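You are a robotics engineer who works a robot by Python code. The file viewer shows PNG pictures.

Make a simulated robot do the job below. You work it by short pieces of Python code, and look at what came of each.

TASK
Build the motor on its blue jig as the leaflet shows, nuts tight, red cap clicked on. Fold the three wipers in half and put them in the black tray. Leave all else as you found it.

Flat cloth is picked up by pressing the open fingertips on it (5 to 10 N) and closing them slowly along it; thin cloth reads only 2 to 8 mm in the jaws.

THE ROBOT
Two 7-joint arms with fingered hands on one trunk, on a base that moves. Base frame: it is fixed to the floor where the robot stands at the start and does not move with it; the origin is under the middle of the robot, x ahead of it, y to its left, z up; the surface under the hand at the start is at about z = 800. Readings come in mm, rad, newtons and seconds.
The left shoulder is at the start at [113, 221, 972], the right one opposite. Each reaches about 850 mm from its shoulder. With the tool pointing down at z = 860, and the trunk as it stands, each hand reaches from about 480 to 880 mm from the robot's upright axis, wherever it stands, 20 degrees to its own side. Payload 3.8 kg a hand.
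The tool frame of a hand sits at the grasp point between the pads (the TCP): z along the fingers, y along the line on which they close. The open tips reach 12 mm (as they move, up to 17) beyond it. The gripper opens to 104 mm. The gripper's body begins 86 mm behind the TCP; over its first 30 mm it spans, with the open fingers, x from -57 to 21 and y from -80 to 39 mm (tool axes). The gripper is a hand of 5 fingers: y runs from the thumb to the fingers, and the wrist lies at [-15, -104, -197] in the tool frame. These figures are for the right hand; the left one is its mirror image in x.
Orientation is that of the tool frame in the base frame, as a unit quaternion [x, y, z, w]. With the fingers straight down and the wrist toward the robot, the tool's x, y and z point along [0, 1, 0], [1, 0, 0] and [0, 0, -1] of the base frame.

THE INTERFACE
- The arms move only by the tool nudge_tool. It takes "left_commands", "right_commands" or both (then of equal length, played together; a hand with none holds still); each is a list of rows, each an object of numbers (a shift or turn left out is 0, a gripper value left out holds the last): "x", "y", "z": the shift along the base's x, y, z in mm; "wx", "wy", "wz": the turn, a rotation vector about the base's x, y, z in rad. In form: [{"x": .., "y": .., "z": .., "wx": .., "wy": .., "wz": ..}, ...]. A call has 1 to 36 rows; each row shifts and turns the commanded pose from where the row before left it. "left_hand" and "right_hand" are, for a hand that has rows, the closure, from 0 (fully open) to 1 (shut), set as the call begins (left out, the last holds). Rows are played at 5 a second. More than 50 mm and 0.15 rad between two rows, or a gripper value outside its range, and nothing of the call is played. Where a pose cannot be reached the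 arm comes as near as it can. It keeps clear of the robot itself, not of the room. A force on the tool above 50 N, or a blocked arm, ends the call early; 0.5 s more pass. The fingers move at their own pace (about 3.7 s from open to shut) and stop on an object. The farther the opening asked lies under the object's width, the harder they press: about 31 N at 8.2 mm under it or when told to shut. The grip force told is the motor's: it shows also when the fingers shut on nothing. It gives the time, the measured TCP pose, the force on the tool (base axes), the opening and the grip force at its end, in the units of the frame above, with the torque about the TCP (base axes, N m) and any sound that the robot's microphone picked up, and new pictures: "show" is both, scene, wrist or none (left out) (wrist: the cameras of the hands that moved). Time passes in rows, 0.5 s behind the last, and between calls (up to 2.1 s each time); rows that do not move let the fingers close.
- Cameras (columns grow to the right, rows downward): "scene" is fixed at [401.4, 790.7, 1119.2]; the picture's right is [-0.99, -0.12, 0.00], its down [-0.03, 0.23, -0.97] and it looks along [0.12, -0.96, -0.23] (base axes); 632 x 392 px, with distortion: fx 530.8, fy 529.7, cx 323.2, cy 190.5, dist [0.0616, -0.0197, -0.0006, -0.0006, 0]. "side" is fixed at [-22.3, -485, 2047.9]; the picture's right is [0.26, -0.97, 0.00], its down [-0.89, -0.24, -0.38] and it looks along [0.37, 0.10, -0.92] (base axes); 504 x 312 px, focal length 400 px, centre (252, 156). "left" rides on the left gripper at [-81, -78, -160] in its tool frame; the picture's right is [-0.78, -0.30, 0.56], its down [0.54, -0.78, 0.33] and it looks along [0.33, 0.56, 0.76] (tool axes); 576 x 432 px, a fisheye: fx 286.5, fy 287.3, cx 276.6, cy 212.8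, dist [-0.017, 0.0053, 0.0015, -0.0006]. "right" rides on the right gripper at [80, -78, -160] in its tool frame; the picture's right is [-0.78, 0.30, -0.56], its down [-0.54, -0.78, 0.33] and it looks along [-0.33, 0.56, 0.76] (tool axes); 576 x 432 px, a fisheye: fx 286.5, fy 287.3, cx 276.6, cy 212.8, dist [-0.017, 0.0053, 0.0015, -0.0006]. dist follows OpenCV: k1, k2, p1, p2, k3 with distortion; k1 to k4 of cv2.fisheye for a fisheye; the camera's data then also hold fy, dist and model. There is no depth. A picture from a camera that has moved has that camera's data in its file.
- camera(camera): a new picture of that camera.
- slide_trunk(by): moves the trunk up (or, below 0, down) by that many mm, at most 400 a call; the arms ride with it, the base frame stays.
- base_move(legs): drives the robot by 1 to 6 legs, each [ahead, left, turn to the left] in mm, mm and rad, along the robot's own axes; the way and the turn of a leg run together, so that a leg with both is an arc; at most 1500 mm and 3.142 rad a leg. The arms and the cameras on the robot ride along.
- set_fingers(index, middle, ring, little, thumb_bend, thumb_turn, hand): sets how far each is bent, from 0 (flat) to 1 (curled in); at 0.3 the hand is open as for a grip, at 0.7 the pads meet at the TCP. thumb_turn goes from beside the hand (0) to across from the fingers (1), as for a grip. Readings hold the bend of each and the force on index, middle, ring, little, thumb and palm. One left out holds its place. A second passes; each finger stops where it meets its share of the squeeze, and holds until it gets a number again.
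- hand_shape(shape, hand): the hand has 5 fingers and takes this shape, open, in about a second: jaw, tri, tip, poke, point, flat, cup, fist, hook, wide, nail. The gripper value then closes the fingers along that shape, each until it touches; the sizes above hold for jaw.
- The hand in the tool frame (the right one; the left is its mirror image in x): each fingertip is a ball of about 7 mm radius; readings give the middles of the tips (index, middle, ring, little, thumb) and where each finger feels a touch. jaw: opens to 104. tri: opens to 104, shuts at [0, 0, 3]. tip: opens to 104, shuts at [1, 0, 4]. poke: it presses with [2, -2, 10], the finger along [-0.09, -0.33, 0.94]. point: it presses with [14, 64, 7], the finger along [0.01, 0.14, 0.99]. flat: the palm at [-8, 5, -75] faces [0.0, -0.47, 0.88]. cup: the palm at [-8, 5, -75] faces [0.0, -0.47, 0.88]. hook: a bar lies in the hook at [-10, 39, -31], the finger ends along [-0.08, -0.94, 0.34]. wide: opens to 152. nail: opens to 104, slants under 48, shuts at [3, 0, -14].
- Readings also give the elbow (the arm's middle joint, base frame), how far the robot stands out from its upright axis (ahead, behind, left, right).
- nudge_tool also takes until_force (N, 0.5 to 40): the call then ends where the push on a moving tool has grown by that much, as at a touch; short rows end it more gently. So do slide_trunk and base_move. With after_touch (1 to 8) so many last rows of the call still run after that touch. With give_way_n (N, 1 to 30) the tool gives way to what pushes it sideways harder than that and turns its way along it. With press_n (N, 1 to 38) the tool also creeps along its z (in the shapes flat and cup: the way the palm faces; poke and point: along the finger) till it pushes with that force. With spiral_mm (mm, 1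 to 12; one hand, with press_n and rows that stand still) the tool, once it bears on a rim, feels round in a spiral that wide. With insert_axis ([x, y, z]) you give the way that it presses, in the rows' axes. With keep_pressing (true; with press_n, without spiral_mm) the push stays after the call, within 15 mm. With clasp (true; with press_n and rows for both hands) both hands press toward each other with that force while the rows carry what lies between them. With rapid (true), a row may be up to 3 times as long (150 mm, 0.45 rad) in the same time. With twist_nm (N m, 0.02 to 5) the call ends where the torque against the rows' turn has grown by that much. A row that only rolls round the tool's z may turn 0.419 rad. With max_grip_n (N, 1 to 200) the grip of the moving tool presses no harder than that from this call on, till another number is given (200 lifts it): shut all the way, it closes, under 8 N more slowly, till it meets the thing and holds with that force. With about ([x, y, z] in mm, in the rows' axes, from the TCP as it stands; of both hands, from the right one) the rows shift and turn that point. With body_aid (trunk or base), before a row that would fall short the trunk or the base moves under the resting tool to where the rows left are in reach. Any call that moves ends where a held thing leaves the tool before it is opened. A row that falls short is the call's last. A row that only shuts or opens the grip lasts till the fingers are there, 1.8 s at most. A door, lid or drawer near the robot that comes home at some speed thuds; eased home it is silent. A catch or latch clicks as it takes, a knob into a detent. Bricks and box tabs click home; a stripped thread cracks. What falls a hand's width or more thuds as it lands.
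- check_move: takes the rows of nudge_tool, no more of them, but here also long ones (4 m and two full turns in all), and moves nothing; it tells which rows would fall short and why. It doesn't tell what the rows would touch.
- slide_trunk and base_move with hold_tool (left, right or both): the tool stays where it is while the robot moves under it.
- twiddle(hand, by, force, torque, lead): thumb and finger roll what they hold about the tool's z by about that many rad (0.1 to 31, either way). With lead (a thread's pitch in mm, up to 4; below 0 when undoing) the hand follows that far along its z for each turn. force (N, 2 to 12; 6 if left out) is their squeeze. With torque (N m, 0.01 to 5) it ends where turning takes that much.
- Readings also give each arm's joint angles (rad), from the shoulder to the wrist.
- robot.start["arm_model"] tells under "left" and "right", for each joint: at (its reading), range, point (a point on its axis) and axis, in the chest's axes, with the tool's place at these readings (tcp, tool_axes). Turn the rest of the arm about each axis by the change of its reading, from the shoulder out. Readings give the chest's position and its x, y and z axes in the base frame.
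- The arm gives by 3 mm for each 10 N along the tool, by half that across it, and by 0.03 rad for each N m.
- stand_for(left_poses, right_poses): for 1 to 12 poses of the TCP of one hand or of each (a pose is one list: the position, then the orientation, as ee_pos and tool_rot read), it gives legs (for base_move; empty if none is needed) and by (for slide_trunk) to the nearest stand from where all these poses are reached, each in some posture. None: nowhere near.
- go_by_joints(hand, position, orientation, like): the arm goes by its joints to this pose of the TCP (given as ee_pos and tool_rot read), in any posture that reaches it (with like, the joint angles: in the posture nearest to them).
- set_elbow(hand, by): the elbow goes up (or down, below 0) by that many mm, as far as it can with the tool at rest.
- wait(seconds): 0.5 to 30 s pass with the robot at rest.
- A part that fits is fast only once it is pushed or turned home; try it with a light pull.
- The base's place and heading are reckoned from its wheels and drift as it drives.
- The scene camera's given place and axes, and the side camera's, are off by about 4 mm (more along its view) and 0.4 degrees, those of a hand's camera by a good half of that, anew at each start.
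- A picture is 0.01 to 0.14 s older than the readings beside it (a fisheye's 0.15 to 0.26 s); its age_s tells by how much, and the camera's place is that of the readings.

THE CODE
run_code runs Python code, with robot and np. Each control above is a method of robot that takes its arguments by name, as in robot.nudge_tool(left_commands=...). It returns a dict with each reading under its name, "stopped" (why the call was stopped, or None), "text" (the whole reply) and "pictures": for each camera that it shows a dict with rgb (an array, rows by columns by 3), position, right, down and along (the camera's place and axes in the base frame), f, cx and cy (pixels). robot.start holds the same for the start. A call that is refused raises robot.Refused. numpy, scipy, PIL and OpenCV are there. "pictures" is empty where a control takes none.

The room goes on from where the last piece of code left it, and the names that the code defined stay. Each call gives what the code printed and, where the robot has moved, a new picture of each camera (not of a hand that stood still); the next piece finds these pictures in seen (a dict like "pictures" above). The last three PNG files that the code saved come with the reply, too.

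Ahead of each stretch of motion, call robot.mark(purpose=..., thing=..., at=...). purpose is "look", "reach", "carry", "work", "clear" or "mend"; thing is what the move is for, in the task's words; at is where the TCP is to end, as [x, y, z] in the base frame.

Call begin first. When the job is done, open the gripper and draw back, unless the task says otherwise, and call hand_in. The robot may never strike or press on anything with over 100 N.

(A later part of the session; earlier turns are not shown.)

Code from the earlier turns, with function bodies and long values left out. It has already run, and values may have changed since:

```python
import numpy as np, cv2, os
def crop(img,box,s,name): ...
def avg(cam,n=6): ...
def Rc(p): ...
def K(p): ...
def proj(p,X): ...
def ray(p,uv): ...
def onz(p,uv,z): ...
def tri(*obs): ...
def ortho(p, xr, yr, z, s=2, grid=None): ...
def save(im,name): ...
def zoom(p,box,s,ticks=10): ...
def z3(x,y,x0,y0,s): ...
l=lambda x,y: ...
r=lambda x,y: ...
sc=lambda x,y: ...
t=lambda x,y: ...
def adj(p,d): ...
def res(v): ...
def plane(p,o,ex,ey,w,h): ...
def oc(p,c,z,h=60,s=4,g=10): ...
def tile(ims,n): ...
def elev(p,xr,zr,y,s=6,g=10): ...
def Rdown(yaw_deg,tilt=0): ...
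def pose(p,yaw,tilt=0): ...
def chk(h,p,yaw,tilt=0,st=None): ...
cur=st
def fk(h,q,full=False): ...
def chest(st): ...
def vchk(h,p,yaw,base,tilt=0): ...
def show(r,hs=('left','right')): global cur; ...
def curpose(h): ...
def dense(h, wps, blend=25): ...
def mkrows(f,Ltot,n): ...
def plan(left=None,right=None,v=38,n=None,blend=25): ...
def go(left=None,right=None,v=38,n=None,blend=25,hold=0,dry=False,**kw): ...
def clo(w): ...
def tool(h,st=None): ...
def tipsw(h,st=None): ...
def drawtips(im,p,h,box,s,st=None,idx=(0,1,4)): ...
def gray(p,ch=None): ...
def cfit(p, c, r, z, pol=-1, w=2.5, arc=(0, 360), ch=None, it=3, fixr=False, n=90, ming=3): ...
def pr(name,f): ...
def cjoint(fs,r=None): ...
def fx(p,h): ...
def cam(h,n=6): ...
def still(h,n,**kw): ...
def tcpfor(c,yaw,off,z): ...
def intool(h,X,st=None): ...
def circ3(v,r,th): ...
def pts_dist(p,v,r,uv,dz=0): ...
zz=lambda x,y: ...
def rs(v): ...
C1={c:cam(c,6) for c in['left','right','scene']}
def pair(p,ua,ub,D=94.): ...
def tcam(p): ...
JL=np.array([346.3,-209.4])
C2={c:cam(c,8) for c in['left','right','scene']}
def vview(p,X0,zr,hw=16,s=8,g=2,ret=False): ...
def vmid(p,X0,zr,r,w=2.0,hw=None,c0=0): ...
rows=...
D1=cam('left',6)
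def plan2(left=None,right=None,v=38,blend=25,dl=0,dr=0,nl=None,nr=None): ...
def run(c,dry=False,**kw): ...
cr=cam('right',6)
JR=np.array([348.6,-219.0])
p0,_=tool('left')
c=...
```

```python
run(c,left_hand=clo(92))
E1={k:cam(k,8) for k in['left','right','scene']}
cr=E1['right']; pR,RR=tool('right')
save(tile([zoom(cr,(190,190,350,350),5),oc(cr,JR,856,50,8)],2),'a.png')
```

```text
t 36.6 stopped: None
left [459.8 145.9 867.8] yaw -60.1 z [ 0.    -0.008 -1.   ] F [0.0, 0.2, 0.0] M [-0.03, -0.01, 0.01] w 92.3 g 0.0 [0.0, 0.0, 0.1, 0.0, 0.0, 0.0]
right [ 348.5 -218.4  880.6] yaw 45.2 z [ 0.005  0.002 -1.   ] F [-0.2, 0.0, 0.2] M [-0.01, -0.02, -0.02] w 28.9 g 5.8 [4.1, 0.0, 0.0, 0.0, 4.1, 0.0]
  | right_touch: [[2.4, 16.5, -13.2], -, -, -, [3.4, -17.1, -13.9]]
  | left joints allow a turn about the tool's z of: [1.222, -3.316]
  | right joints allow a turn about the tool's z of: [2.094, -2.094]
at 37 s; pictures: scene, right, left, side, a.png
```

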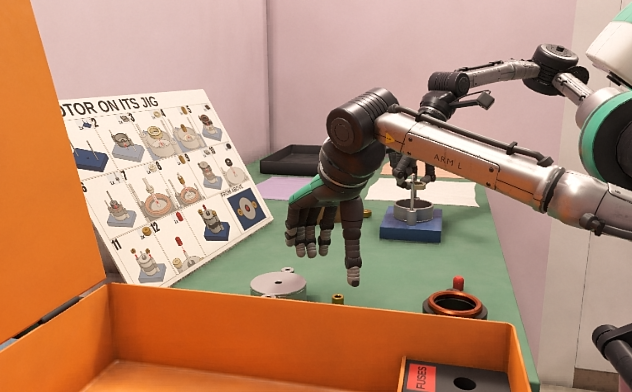

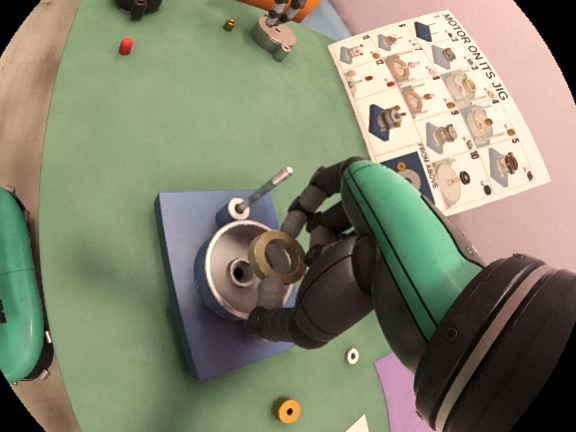

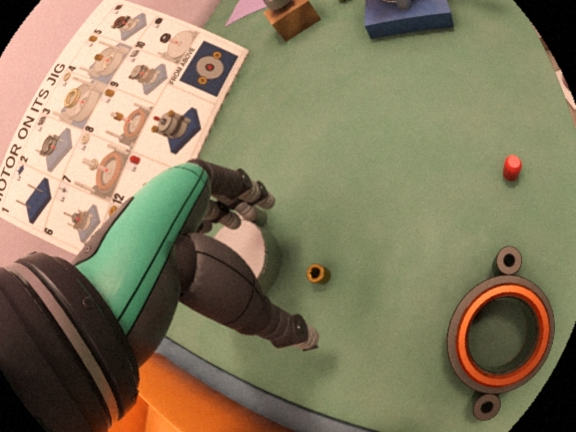

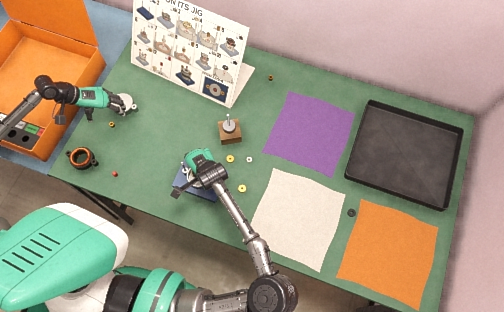

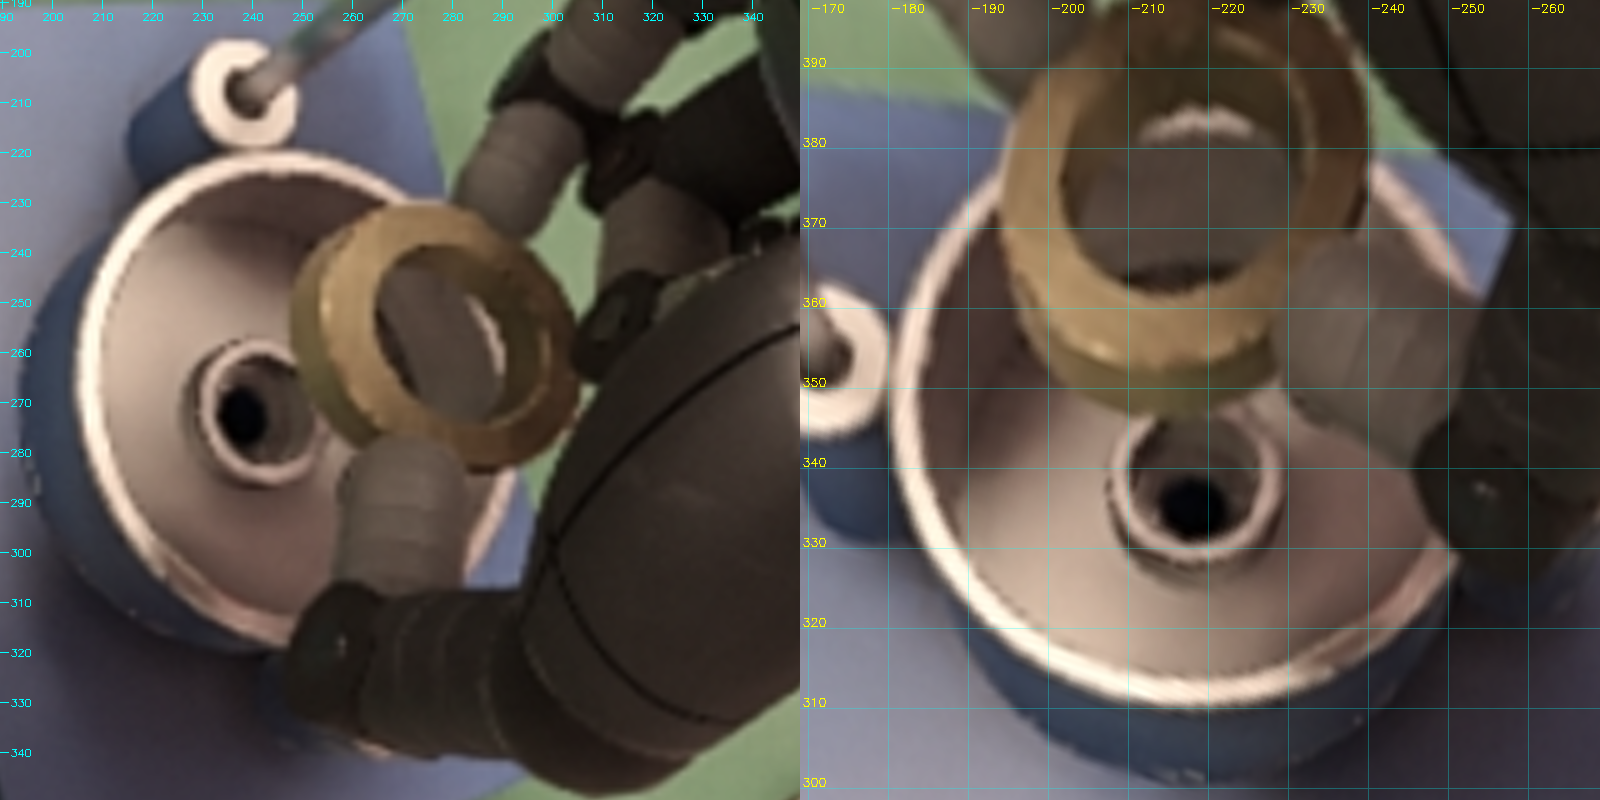

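```python
f=pr('rim',cfit(cr,(347.7,-218.2),37.3,856,-1,2.5,arc=(50,260)))
pr('rim in',cfit(cr,(347.7,-218.2),34.3,856,1,1.5,arc=(50,260)))
pr('ear',cfit(cr,(353.5,-171),9,856,-1,3,arc=(90,300)))
pr('boss in',cfit(cr,(347.7,-218.2),8.5,840,1,2,arc=(60,300))); pr('boss out',cfit(cr,(347.7,-218.2),11,840,-1,1.2,arc=(90,270)))
q=tcam(cr)
save(tile([zoom(cr,(240,220,315,295),11,5),zoom(E1['scene'],(390,160,440,230),12,5)],2),'a.png')
```

```text
rim (array([ 348.33, -218.62,  856.  ]), 'r 38.06 rms 0.20 n 82')
rim in (array([ 348.03, -218.07,  856.  ]), 'r 34.46 rms 0.17 n 75')
ear (array([ 353.08, -171.32,  856.  ]), 'r 8.71 rms 0.21 n 75')
boss in (array([ 348.09, -218.2 ,  840.  ]), 'r 9.10 rms 0.15 n 88')
boss out (array([ 347.79, -218.37,  840.  ]), 'r 11.26 rms 0.13 n 90')
at 37 s; pictures: a.png
```

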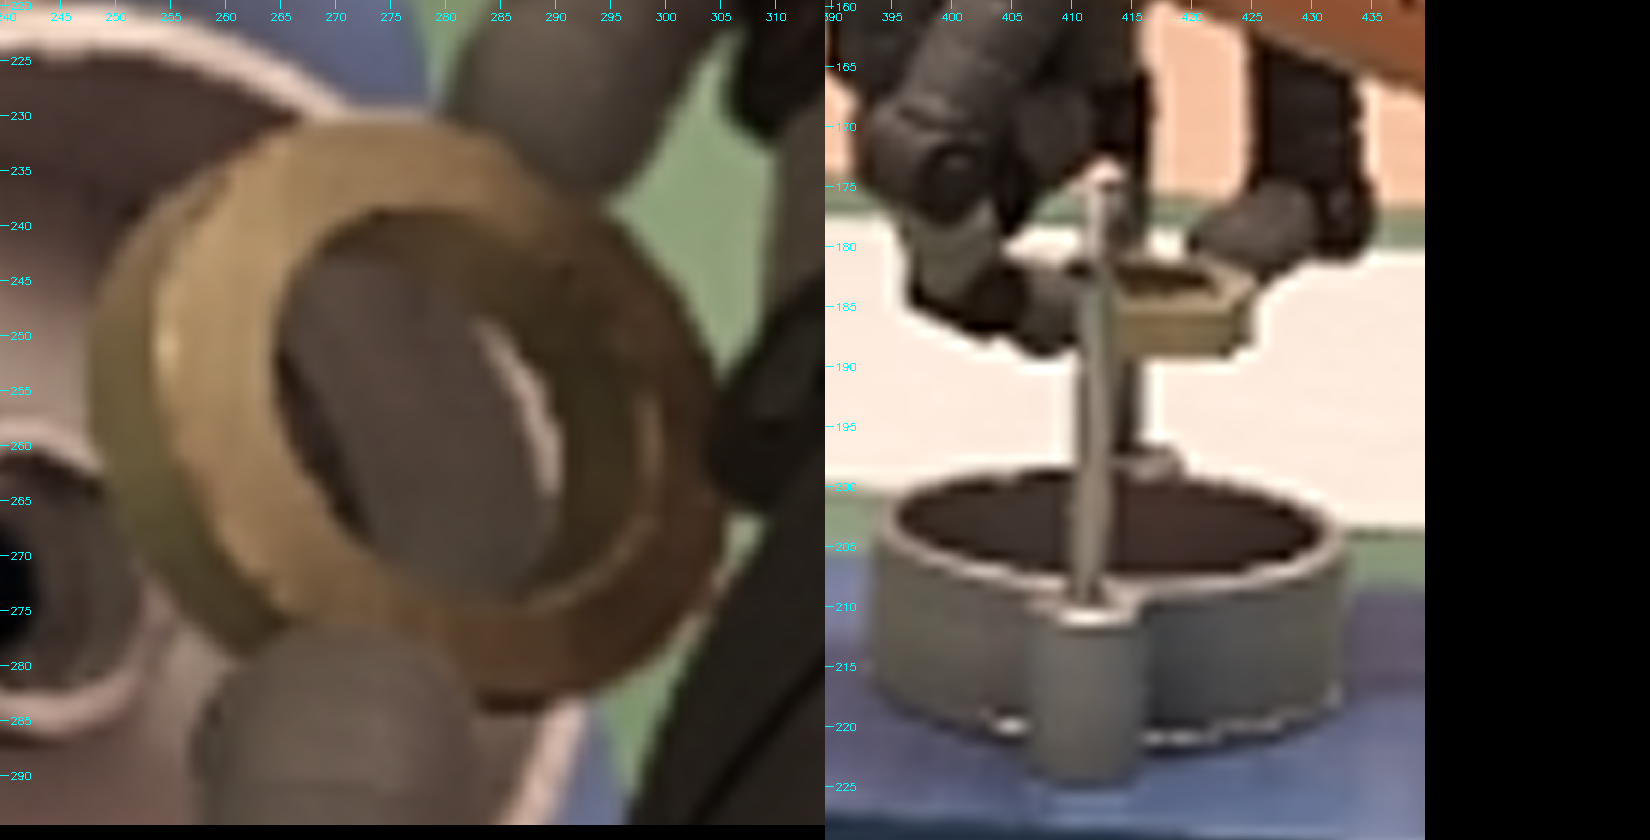

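```python
zz=lambda x,y:(x/11+240-.5,y/11+220-.5)
inner=[zz(*q) for q in[(400,208),(340,220),(295,265),(275,340),(283,420),(315,500),(370,565),(440,598),(510,605),(580,585),(630,530),(645,450),(630,370),(590,300),(530,250),(470,218)]]
for z in(895,896.5,898):
    X=np.array([onz(cr,u,z)[:2] for u in inner]); e=cv2.fitEllipse(X.astype(np.float32)); print(z,np.round(e[0],2),np.round(e[1],1),round(e[2]),intool('right',[e[0][0],e[0][1],z]))
X=np.array([onz(cr,u,896.5)[:2] for u in inner]); ringc=np.array(cv2.fitEllipse(X.astype(np.float32))[0])
JR=np.array([347.9,-218.3]); print(JR-ringc)
```

```text
895 [ 347.31 -217.78] [23.2 26.5] 51 [  1.25  -0.33 -14.4 ]
896.5 [ 346.14 -217.81] [22.9 26.2] 51 [  2.06  -1.16 -15.91]
898 [ 344.98 -217.83] [22.7 26. ] 51 [  2.86  -1.99 -17.42]
[ 1.75818481 -0.49364929]
at 37 s; pictures: none, as the robot has not moved
```

```python
robot.mark(purpose='carry',thing='ring of the motor',at=[349.5,-218.9,844])
rows=[dict(x=0.5,y=-0.25,z=-4),dict(x=0.5,y=-0.25,z=-5)]+[dict(z=-5)]*4+[dict(z=-3)]*2+[dict(z=-2)]*4
show(robot.nudge_tool(right_commands=rows,until_force=1.5),['right'])
cr=cam('right',8); cs=cam('scene',6); pR,RR=tool('right')
f=pr('rim',cfit(cr,JR,37.6,856.5,-1,2.5,arc=(60,240))); pr('rim in',cfit(cr,JR,34.3,856.5,1,1.5,arc=(60,240)))
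X=np.array([onz(cr,u,pR[2]+14.9)[:2] for u in inner]); print(cv2.fitEllipse(X.astype(np.float32)))
save(tile([zoom(cr,(210,190,330,330),6),zoom(cs,(385,160,445,230),12,5)],2),'a.png')
```

```text
t 39.1 stopped: stopped in row 10 (right hand): the force on the tool changed by as much as was asked; the commanded pose now lies on the row's line, as far along as the tool got
right [ 349.4 -219.5  845.3] yaw 45.2 z [ 0.003  0.001 -1.   ] F [-0.4, 0.3, 1.6] M [-0.08, 0.0, -0.03] w 28.9 g 5.0 [4.1, 0.0, 0.0, 0.1, 5.4, 0.0]
  | right_touch: [[1.7, 16.8, -13.2], -, -, -, [2.2, -20.1, -13.6]]
  | right joints allow a turn about the tool's z of: [2.269, -2.269]
  | stopped in row 10 (right hand): the force on the tool changed by as much as was asked; the commanded pose now lies on the row's line, as far along as the tool got
rim (array([ 348.15, -218.81,  856.5 ]), 'r 38.03 rms 0.17 n 73')
rim in (array([ 347.88, -218.17,  856.5 ]), 'r 34.32 rms 0.13 n 76')
((347.97515869140625, -218.71603393554688), (23.07101058959961, 26.42436408996582), 50.7464599609375)
at 39 s; pictures: scene, right, side, a.png
```

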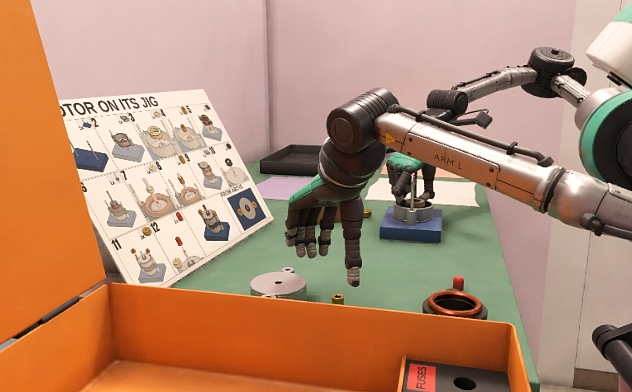

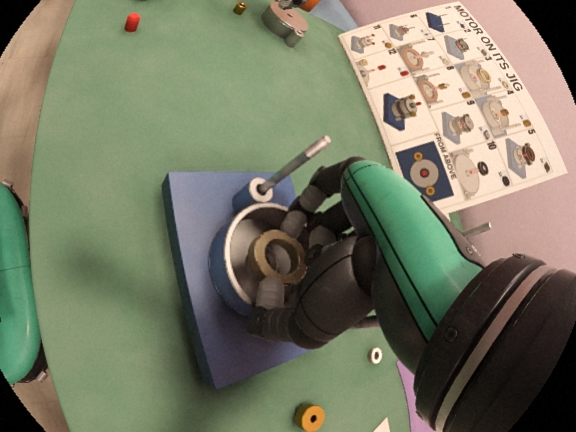

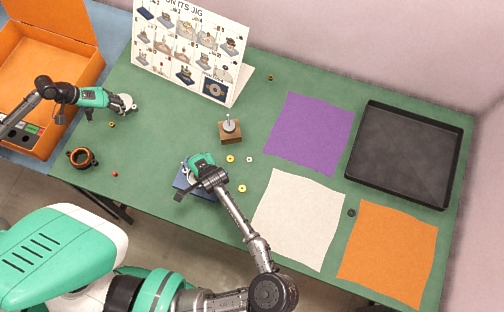

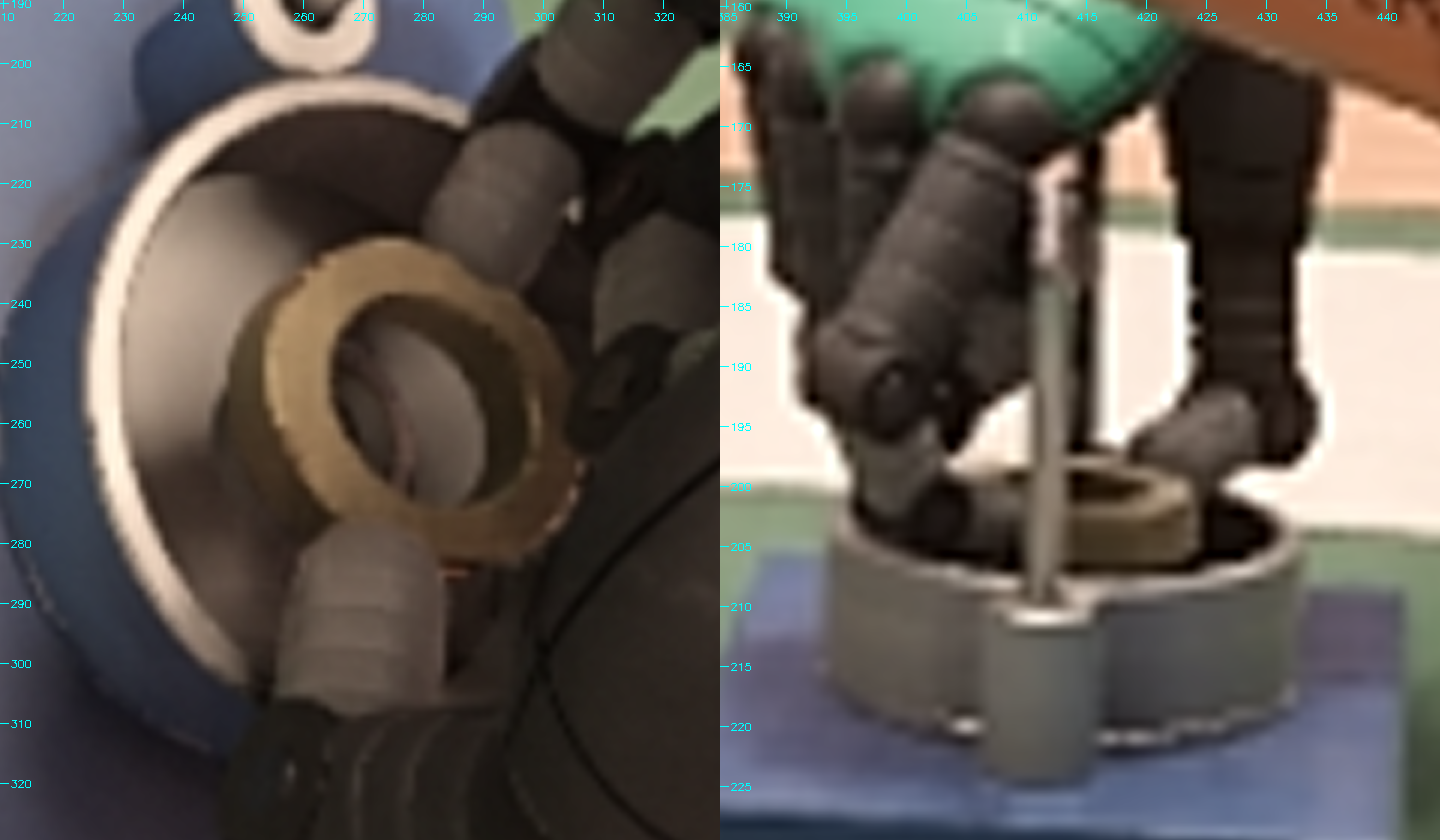

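```python
robot.mark(purpose='clear',thing='ring of the motor',at=[349.4,-219.3,850])
show(robot.nudge_tool(right_commands=[dict(z=1.0,y=0.2),dict(z=1.2),dict(z=1),dict(z=1),dict(z=0.5)],right_hand=clo(47)),['right'])
cr=cam('right',8)
save(tile([zoom(cr,(210,190,330,330),6),oc(cr,JR,841,45,9)],2),'a.png')
```

```text
t 40.5 stopped: None
right [ 348.9 -219.2  850. ] yaw 45.2 z [ 0.003  0.001 -1.   ] F [0.1, 0.1, -0.2] M [0.01, 0.01, 0.0] w 47.0 g 0.1 [0.1, 0.1, 0.1, 0.0, 0.0, 0.0]
  | right joints allow a turn about the tool's z of: [2.269, -2.269]
at 40 s; pictures: scene, right, side, a.png
```

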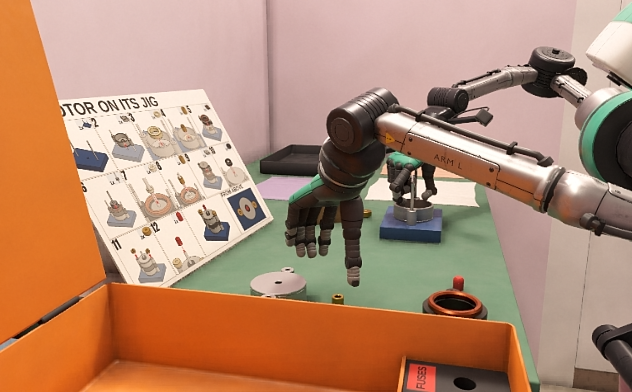

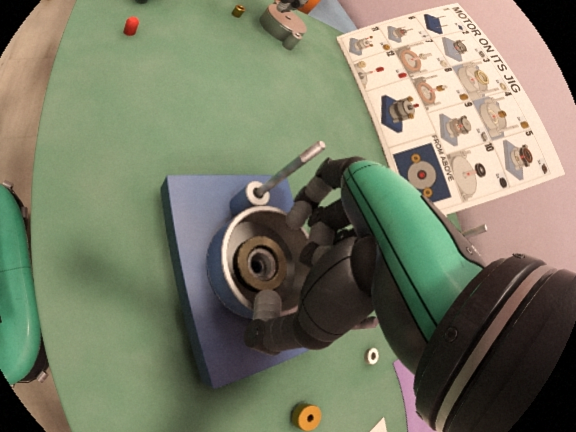

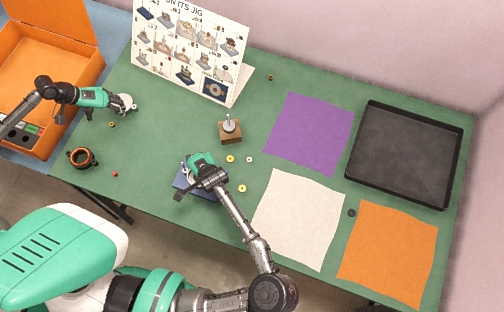

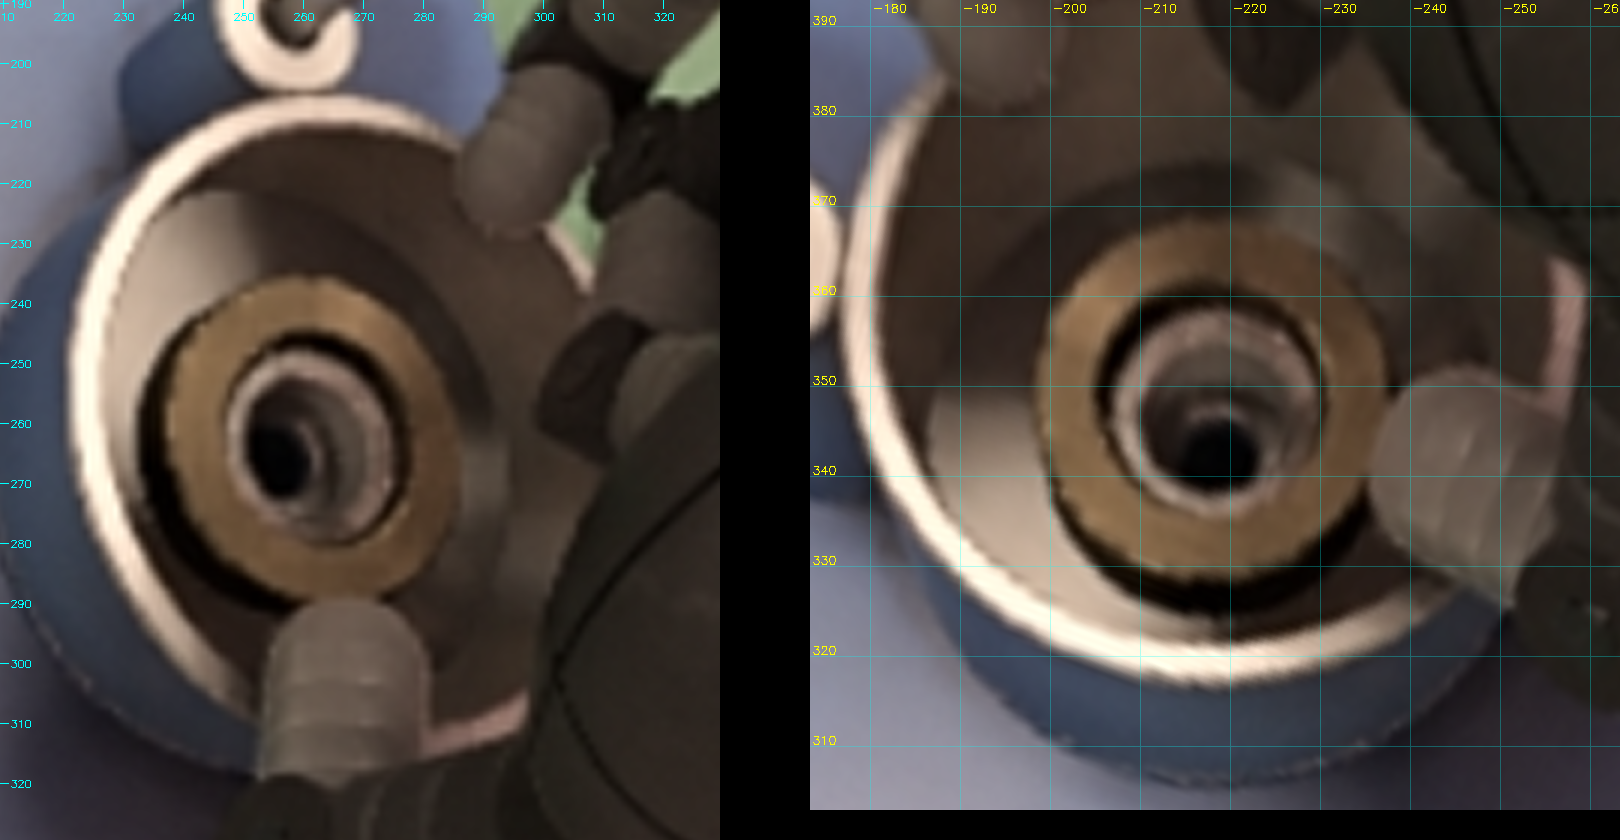

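```python
cl=E1['left']
X=onz(cl,(317,272),817); print(X)
fb1=pr('bush hole',cfit(cl,X,4.3,817,1,2,ch=(1,0,0))); pr('bush out',cfit(cl,X,7.5,817,-1,1.5,ch=(1,0,0)))
print('stator ears',pair(cl,(509,259),(486,407)))
save(tile([oc(cl,X,817,20,14,5),oc(cl,(313,190),819,62,5),zoom(cl,(430,140,570,430),2.2)],3),'a.png')
robot.mark(purpose='reach',thing='first bush of the motor',at=[float(X[0]),float(X[1]),817])
show(robot.hand_shape(shape='tip',hand='left'),['left']); print(cur['left_fingertips'])
```

```text
[455.84695484 143.82740851 817.        ]
bush hole (array([457.8 , 144.17, 817.  ]), 'r 4.37 rms 0.18 n 83')
bush out (array([457.67, 144.11, 817.  ]), 'r 7.64 rms 0.16 n 73')
stator ears (array([308.33, 140.81, 832.17]), array([316.33, 234.47, 832.17]), array([312.33, 187.64, 832.17]), 175.12)
t 41.4 stopped: None
left [459.8 145.9 867.9] yaw -60.1 z [ 0.    -0.008 -1.   ] F [0.1, 0.1, 0.2] M [-0.01, 0.0, 0.01] w 99.1 g 0.1 [0.0, 0.1, 0.1, 0.1, 0.0, 0.0]
[[0.2, 57.9, 2.3], [9.1, -4.1, -41.7], [25.4, -6.5, -53.0], [35.6, -8.7, -55.4], [0.8, -58.7, 2.1]]
at 41 s; pictures: scene, left, side, a.png
```

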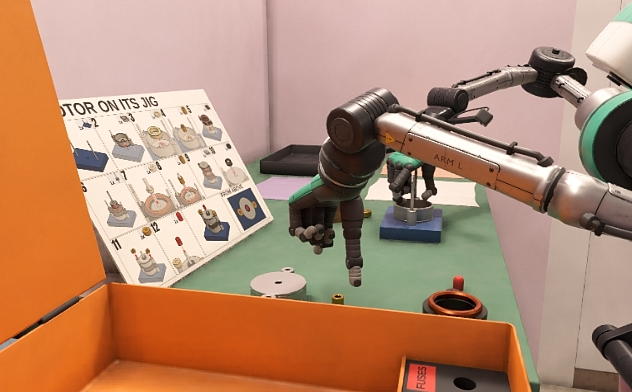

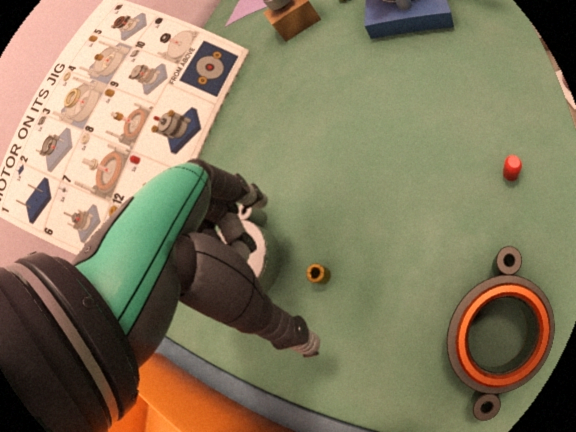

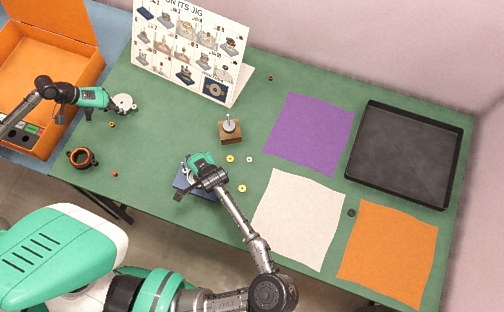

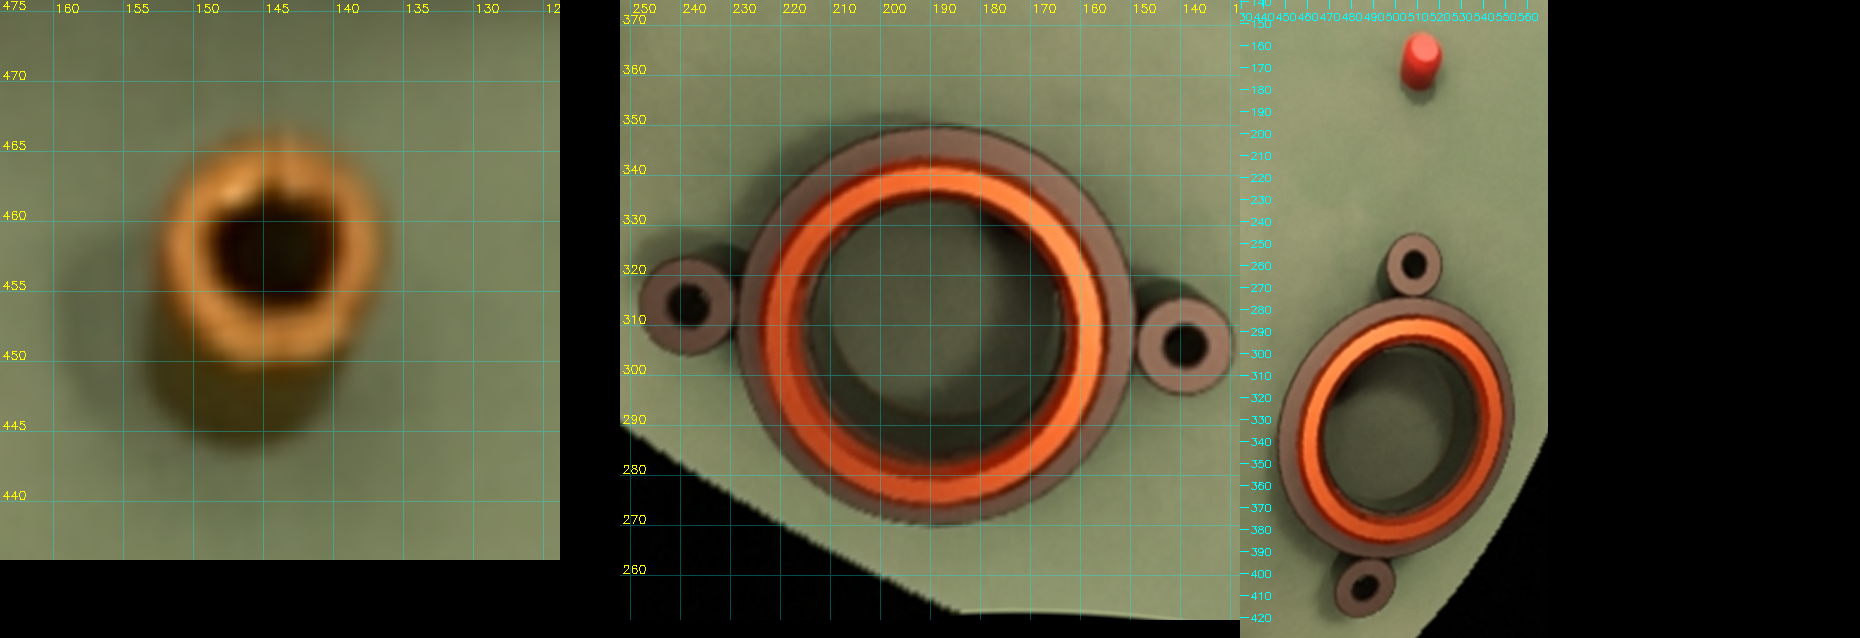

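```python
rt=tri((C1['right'],(162,4)),(C2['right'],(313.5,66.5))); print('rotor tip',rt)
print(pr('rotor top',cfit(C1['right'],onz(C1['right'],(130,103),875),21.5,875,-1,4,ch=(0,0,1))))
```

```text
rotor tip (array([ 535. , -263.5,  941.6]), [[-0.0, -0.5], [-0.0, 0.3]])
rotor top (array([ 533.75, -265.92,  875.  ]), 'r 20.51 rms 0.18 n 80')
{'c': array([ 533.75274538, -265.92179842,  875.        ]), 'r': np.float64(20.505594730827184), 'rms': np.float64(0.18186529916910804), 'n': 80, 'uv': array([[157.39168525,  89.62688355],
       [155.79784226,  88.28001325],
       [154.73965427,  86.69391684],
       [152.82559826,  85.60761079],
       [151.28524095,  84.33120876],
       [149.899002  ,  82.91537985],
       [148.0057547 ,  81.93794711],
       [145.98051263,  81.16062742],
       [144.16056006,  80.17355758],
       [127.52608689,  77.09771903],
       [125.32391184,  76.69481396],
       [123.22885216,  77.0834203 ],
       [121.15277824,  77.47599554],
       [119.02159265,  77.75691082],
       [117.03656005,  78.39228509],
       [115.10542129,  79.11562056],
       [113.17748321,  79.85680473],
       [111.03815547,  80.40291782],
       [109.48625115,  81.6294966 ],
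       [107.87417086,  82.77584167],
       [106.36399308,  84.00916016],
       [104.95394025,  85.31944852],
       [103.28131042,  86.50331251],
       [101.95623915,  87.92441647],
       [100.85613091,  89.47040268],
       [ 99.73996279,  91.03334003],
       [ 98.71520745,  92.66167642],
       [ 98.21305674,  94.44017581],
       [ 97.43170791,  96.18067414],
       [ 96.63974531,  97.97237255],
       [ 96.49762125,  99.84935588],
       [ 96.44426168, 101.7378095 ],
       [ 96.47297158, 103.64227684],
       [ 96.53381329, 105.57594592],
       [ 97.04235916, 107.46541214],
       [ 97.60562646, 109.35801125],
       [ 98.44710453, 111.18856939],
       [ 99.24467544, 113.05658172],
       [100.4617781 , 114.76972911],
       [101.62917131, 116.52352499],
       [102.97221634, 118.20894952],
       [104.52323496, 119.78248242],
       [106.33878997, 121.15908289],
       [108.21945269, 122.47479958],
       [109.99440073, 123.93832014],
       [112.06761236, 125.09379969],
       [114.47987418, 125.7253877 ],
       [116.64534898, 126.73351574],
       [118.88876864, 127.65413512],
       [126.18554718, 128.720208  ],
       [131.05942601, 129.18497218],
       [133.43360216, 128.6800175 ],
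       [135.84255564, 128.62852992],
       [138.23657754, 128.43091786],
       [140.5107863 , 127.86986343],
       [142.66506466, 127.0997176 ],
       [144.93254618, 126.57304051],
       [146.93346495, 125.6129579 ],
       [148.87945312, 124.61996876],
       [150.76991627, 123.58159086],
       [152.57230215, 122.45998435],
       [154.03742289, 121.05525784],
       [155.48235953, 119.67589867],
       [157.03606603, 118.38180565],
       [158.31159834, 116.9074545 ],
       [159.301094  , 115.29288641],
       [160.20666984, 113.66217702],
       [160.78966615, 111.92517571],
       [161.51092719, 110.25944483],
       [161.72623326, 108.46545307],
       [162.22704773, 106.75901795],
       [162.36899466, 104.98979354],
       [162.36088442, 103.21576045],
       [161.74276592, 101.43249556],
       [161.57339939,  99.6920391 ],
       [161.44605511,  97.9388118 ],
       [161.08440831,  96.18708797],
       [160.24585257,  94.50706777],
       [159.54371536,  92.80775772],
       [158.4503278 ,  91.21685518]]), 'p': {'position': array([ 453.60631, -351.77913, 1008.9069 ]), 'right': array([ 0.5397, -0.6315,  0.5566]), 'down': array([-0.5499, -0.7651, -0.3348]), 'along': array([ 0.6373, -0.1253, -0.7604]), 'f': 286.5, 'cx': 276.6, 'cy': 212.8, 'fy': 287.3, 'dist': array([-0.017 ,  0.0053,  0.0015, -0.0006]), 'model': 'fisheye', 'age_s': 0.239, 'rgb': array([[[1, 2, 1],
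        [2, 2, 1],
        [1, 1, 1],
        ...,
        [0, 0, 0],
        [2, 2, 2],
        [2, 3, 3]],

       [[1, 1, 1],
        [0, 0, 0],
        [1, 0, 0],
        ...,
        [1, 0, 0],
        [1, 0, 0],
        [2, 3, 2]],

       [[0, 0, 0],
        [0, 0, 0],
        [0, 0, 0],
        ...,
        [1, 1, 0],
        [1, 0, 0],
        [1, 1, 0]],

       ...,

       [[0, 0, 0],
        [0, 0, 0],
        [0, 0, 0],
        ...,
        [1, 1, 1],
        [0, 0, 0],
        [2, 1, 1]],

       [[0, 1, 0],
        [0, 0, 0],
        [0, 0, 0],
        ...,
        [1, 1, 1],
        [1, 1, 1],
        [1, 1, 0]],

       [[0, 1, 0],
        [0, 0, 0],
        [0, 0, 0],
        ...,
        [1, 2, 1],
        [0, 0, 0],
        [1, 1, 1]]], shape=(432, 576, 3), dtype=uint8), 'tool': (array([ 555.4, -398.9,  850.3]), array([[-0.33704532,  0.94148772,  0.00115096],
       [ 0.94148772,  0.33704332,  0.00163453],
       [ 0.00115096,  0.00163453, -0.999998  ]]))}, 'px': array([129.90838729, 101.08456667])}
at 41 s; pictures: none, as the robot has not moved
```

```python
robot.mark(purpose='reach',thing='first bush and rotor of the motor',at=[457.7,144.1,826])
p0,_=tool('right')
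c=plan2(left=[((457.5,144.3,826),-60)],right=[((p0[0],p0[1],955),None),((440,-245,985),45),((535,-264,985),45)],v=36,nl=12)
run(c,left_hand=clo(30))
print(cur['left_fingertips'])
cl=cam('left',8)
fb2=pr('bush hole',cfit(cl,(457.7,144.1),4.3,815.5,1,2,ch=(1,0,0))); pr('bush out',cfit(cl,(457.7,144.1),7.5,815.5,-1,1.5,ch=(1,0,0)))
print(cjoint([fb1,fb2]))
save(tile([zoom(cl,(230,200,350,320),6),zoom(cam('scene',4),(280,220,400,320),7)],2),'a.png')
```

```text
t 44.3 stopped: None
left [457.5 144.4 826. ] yaw -60.1 z [-0.001  0.004 -1.   ] F [-0.3, 0.1, 0.2] M [-0.01, -0.04, 0.02] w 27.4 g 0.0 [0.1, 0.1, 0.1, 0.1, 0.0, 0.1]
right [ 535.  -264.3  985.2] yaw 44.7 z [-0.002  0.001 -1.   ] F [0.0, 0.1, -0.1] M [-0.02, -0.01, -0.01] w 47.0 g 0.2 [0.0, 0.1, 0.0, 0.0, 0.0, 0.1]
  | left joints allow a turn about the tool's z of: [1.396, -3.665]
  | right joints allow a turn about the tool's z of: [1.222, -0.175]
[[0.2, 22.3, 4.7], [9.6, -4.2, -47.1], [24.9, -7.4, -54.5], [37.0, -8.1, -62.5], [-0.2, -23.1, 2.7]]
bush hole (array([458.78, 143.91, 815.5 ]), 'r 4.39 rms 0.16 n 90')
bush out (array([458.79, 144.16, 815.5 ]), 'r 8.08 rms 0.21 n 75')
(array([457.8 , 144.21, 817.  ,   4.38]), np.float64(0.16))
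at 44 s; pictures: scene, right, left, side, a.png
```

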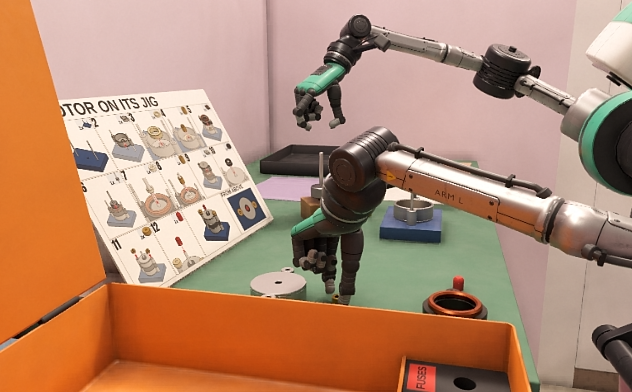

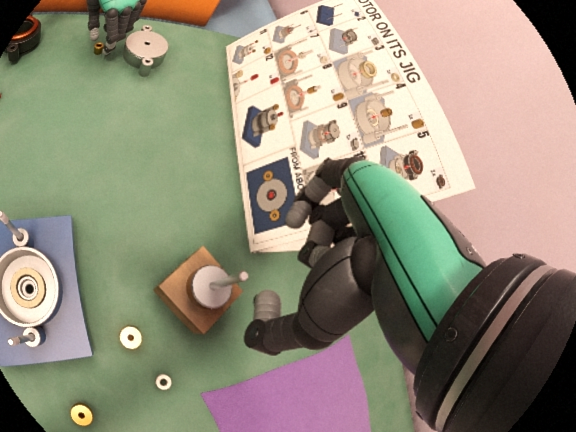

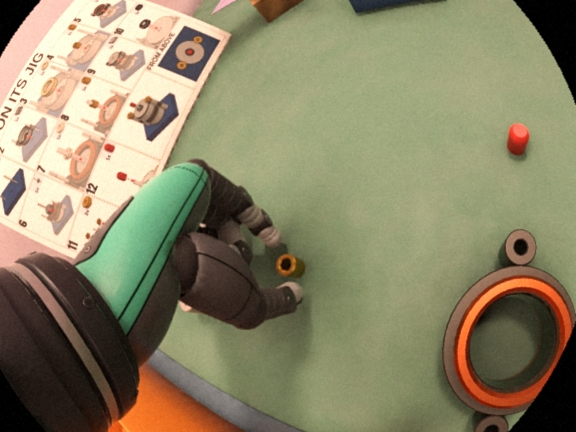

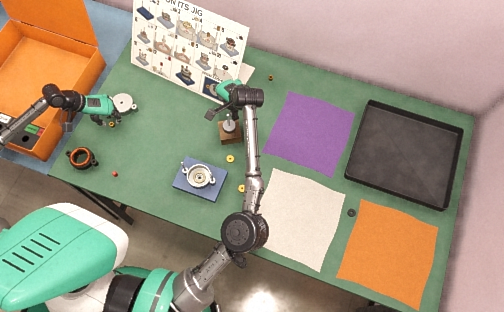

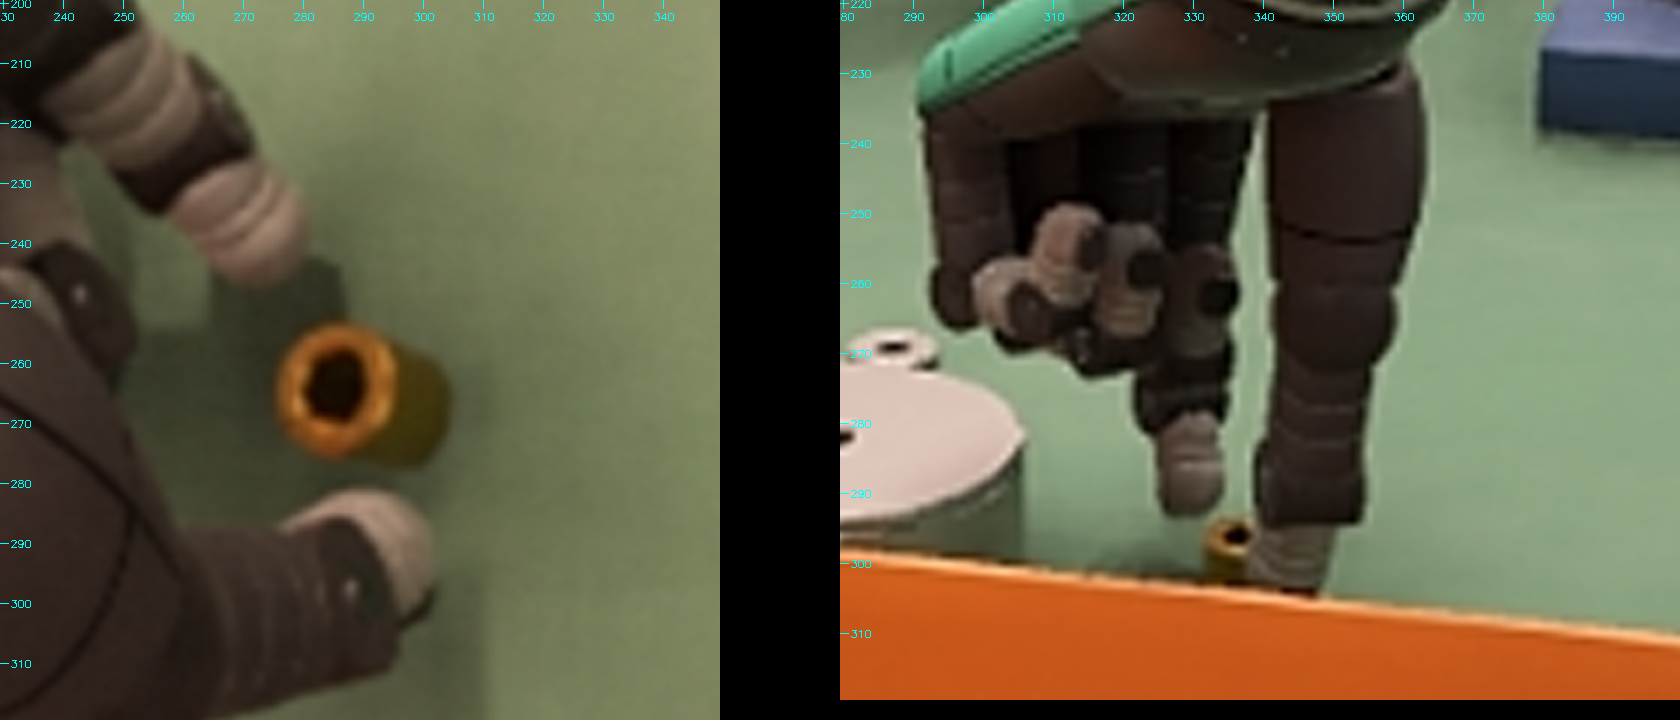

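```python
p=tcpfor((457.8,144.2),-60,(-0.3,-0.4),816.5)
robot.mark(purpose='reach',thing='first bush of the motor',at=p.tolist())
go(left=[(p,-60)],n=3)
still('left',4,left_hand=1,max_grip_n=7)
print(cur['left_fingertips'])
cl=cam('left',8); q=tcam(cl)
pr('hole',cfit(q,(0,0),4.3,0.5,1,2,ch=(1,0,0)))
save(zoom(cl,(240,220,320,300),9),'a.png')
```

```text
t 45.1 stopped: None
left [458.3 143.7 816.8] yaw -60.1 z [-0.001  0.002 -1.   ] F [-0.1, 0.5, 0.7] M [-0.07, -0.07, 0.03] w 27.4 g 0.1 [0.7, 0.0, 0.0, 0.0, 0.0, 0.0]
  | left_touch: [[-2.4, 24.0, 13.3], -, -, -, -]
  | left joints allow a turn about the tool's z of: [1.396, -3.665]
t 46.9 stopped: None
left [458.2 144.7 816.8] yaw -60.1 z [-0.001  0.002 -1.   ] F [0.2, 0.4, 1.6] M [0.01, -0.02, 0.02] w 8.2 g 3.7 [5.1, 0.1, 0.0, 0.1, 3.6, 0.1]
  | left_mean force: [0.28, -0.36, 1.42]
  | left_touch: [[-1.7, 8.5, 6.8], -, -, -, [-2.3, -8.2, 2.9]]
  | right_mean force: [-0.06, 0.29, 0.0]
  | left joints allow a turn about the tool's z of: [1.396, -3.665]
[[-1.1, 11.8, 4.8], [8.8, -3.0, -54.4], [25.1, -7.6, -59.8], [35.6, -6.8, -67.5], [0.0, -14.2, 2.6]]
hole (array([ 0.17, -1.3 ,  0.5 ]), 'r 4.37 rms 0.17 n 87')
at 47 s; pictures: scene, left, side, a.png
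```

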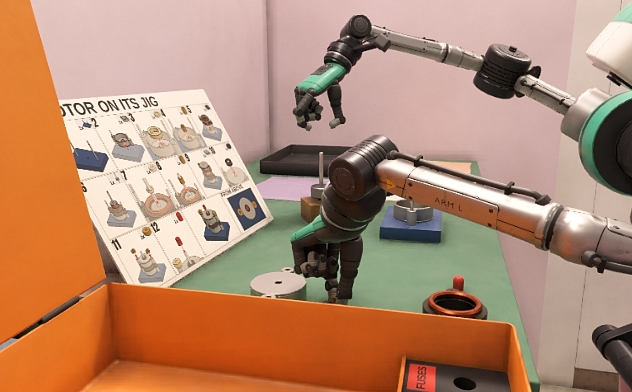

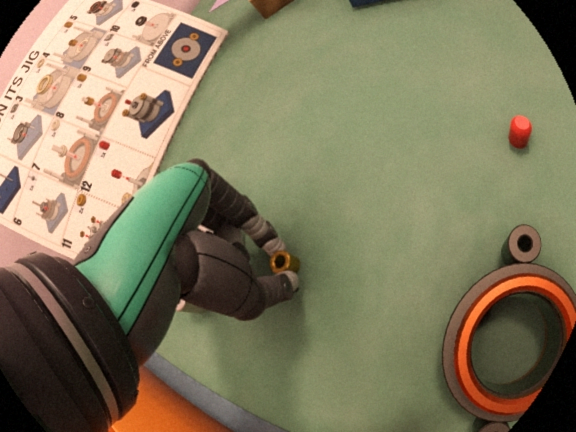

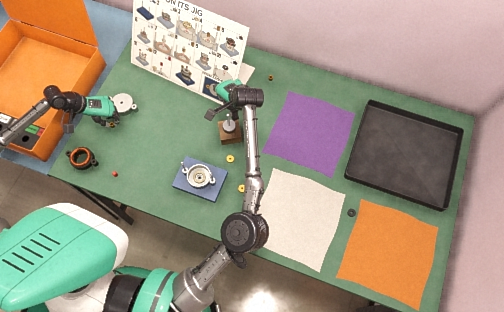

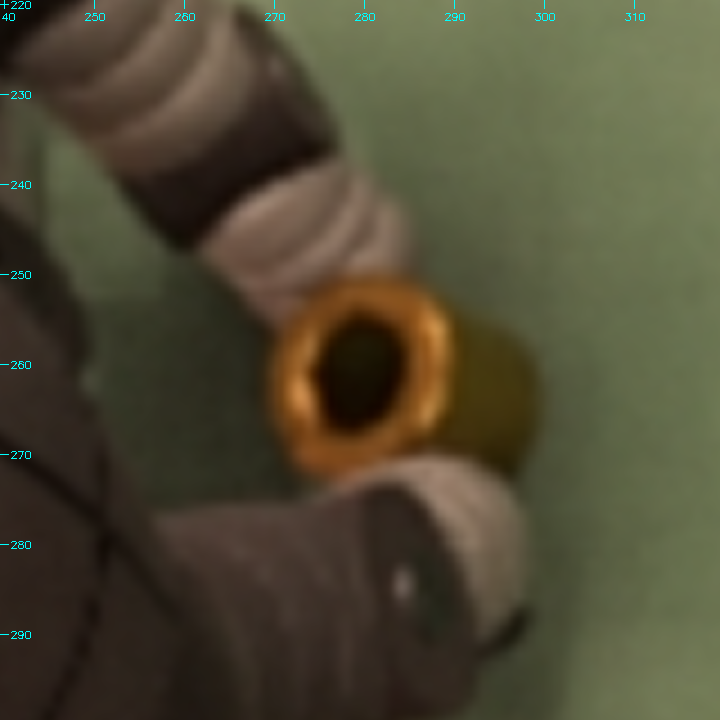

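```python
JL=np.array([346.5,-208.7])
p=tcpfor(JL,-55,(-1,0),875)
robot.mark(purpose='carry',thing='first bush of the motor',at=p.tolist())
p0,_=tool('left')
c=plan2(left=[((p0[0],p0[1],860),None),((400,-60,955),-55),((p[0],p[1],955),-55),(p,None)],v=36)
run(c)
print(cur['left_fingertips'])
cl=cam('left',8); q=tcam(cl); cr=cam('right',6)
pr('hole',cfit(q,(0,-1),4.3,1,1,2,ch=(1,0,0)))
save(tile([zoom(cl,(240,210,370,330),6),zoom(cr,(0,220,100,350),5.5)],2),'a.png')
```

```text
t 51.6 stopped: None
left [ 347.6 -209.2  874.7] yaw -54.8 z [ 0.001 -0.008 -1.   ] F [-0.1, 0.1, 0.0] M [-0.01, -0.01, 0.01] w 8.0 g 4.1 [3.3, 0.1, 0.1, 0.0, 3.2, 0.0]
  | left_touch: [[-1.5, 7.3, 4.8], -, -, -, [-2.4, -9.0, 3.4]]
  | left joints allow a turn about the tool's z of: [1.745, -1.92]
[[-1.1, 11.8, 4.8], [9.9, -3.6, -53.8], [25.1, -7.6, -59.8], [35.6, -6.8, -67.5], [0.0, -14.2, 2.6]]
hole (array([ 0.33, -1.56,  1.  ]), 'r 4.27 rms 0.16 n 80')
at 52 s; pictures: scene, left, side, a.png
```

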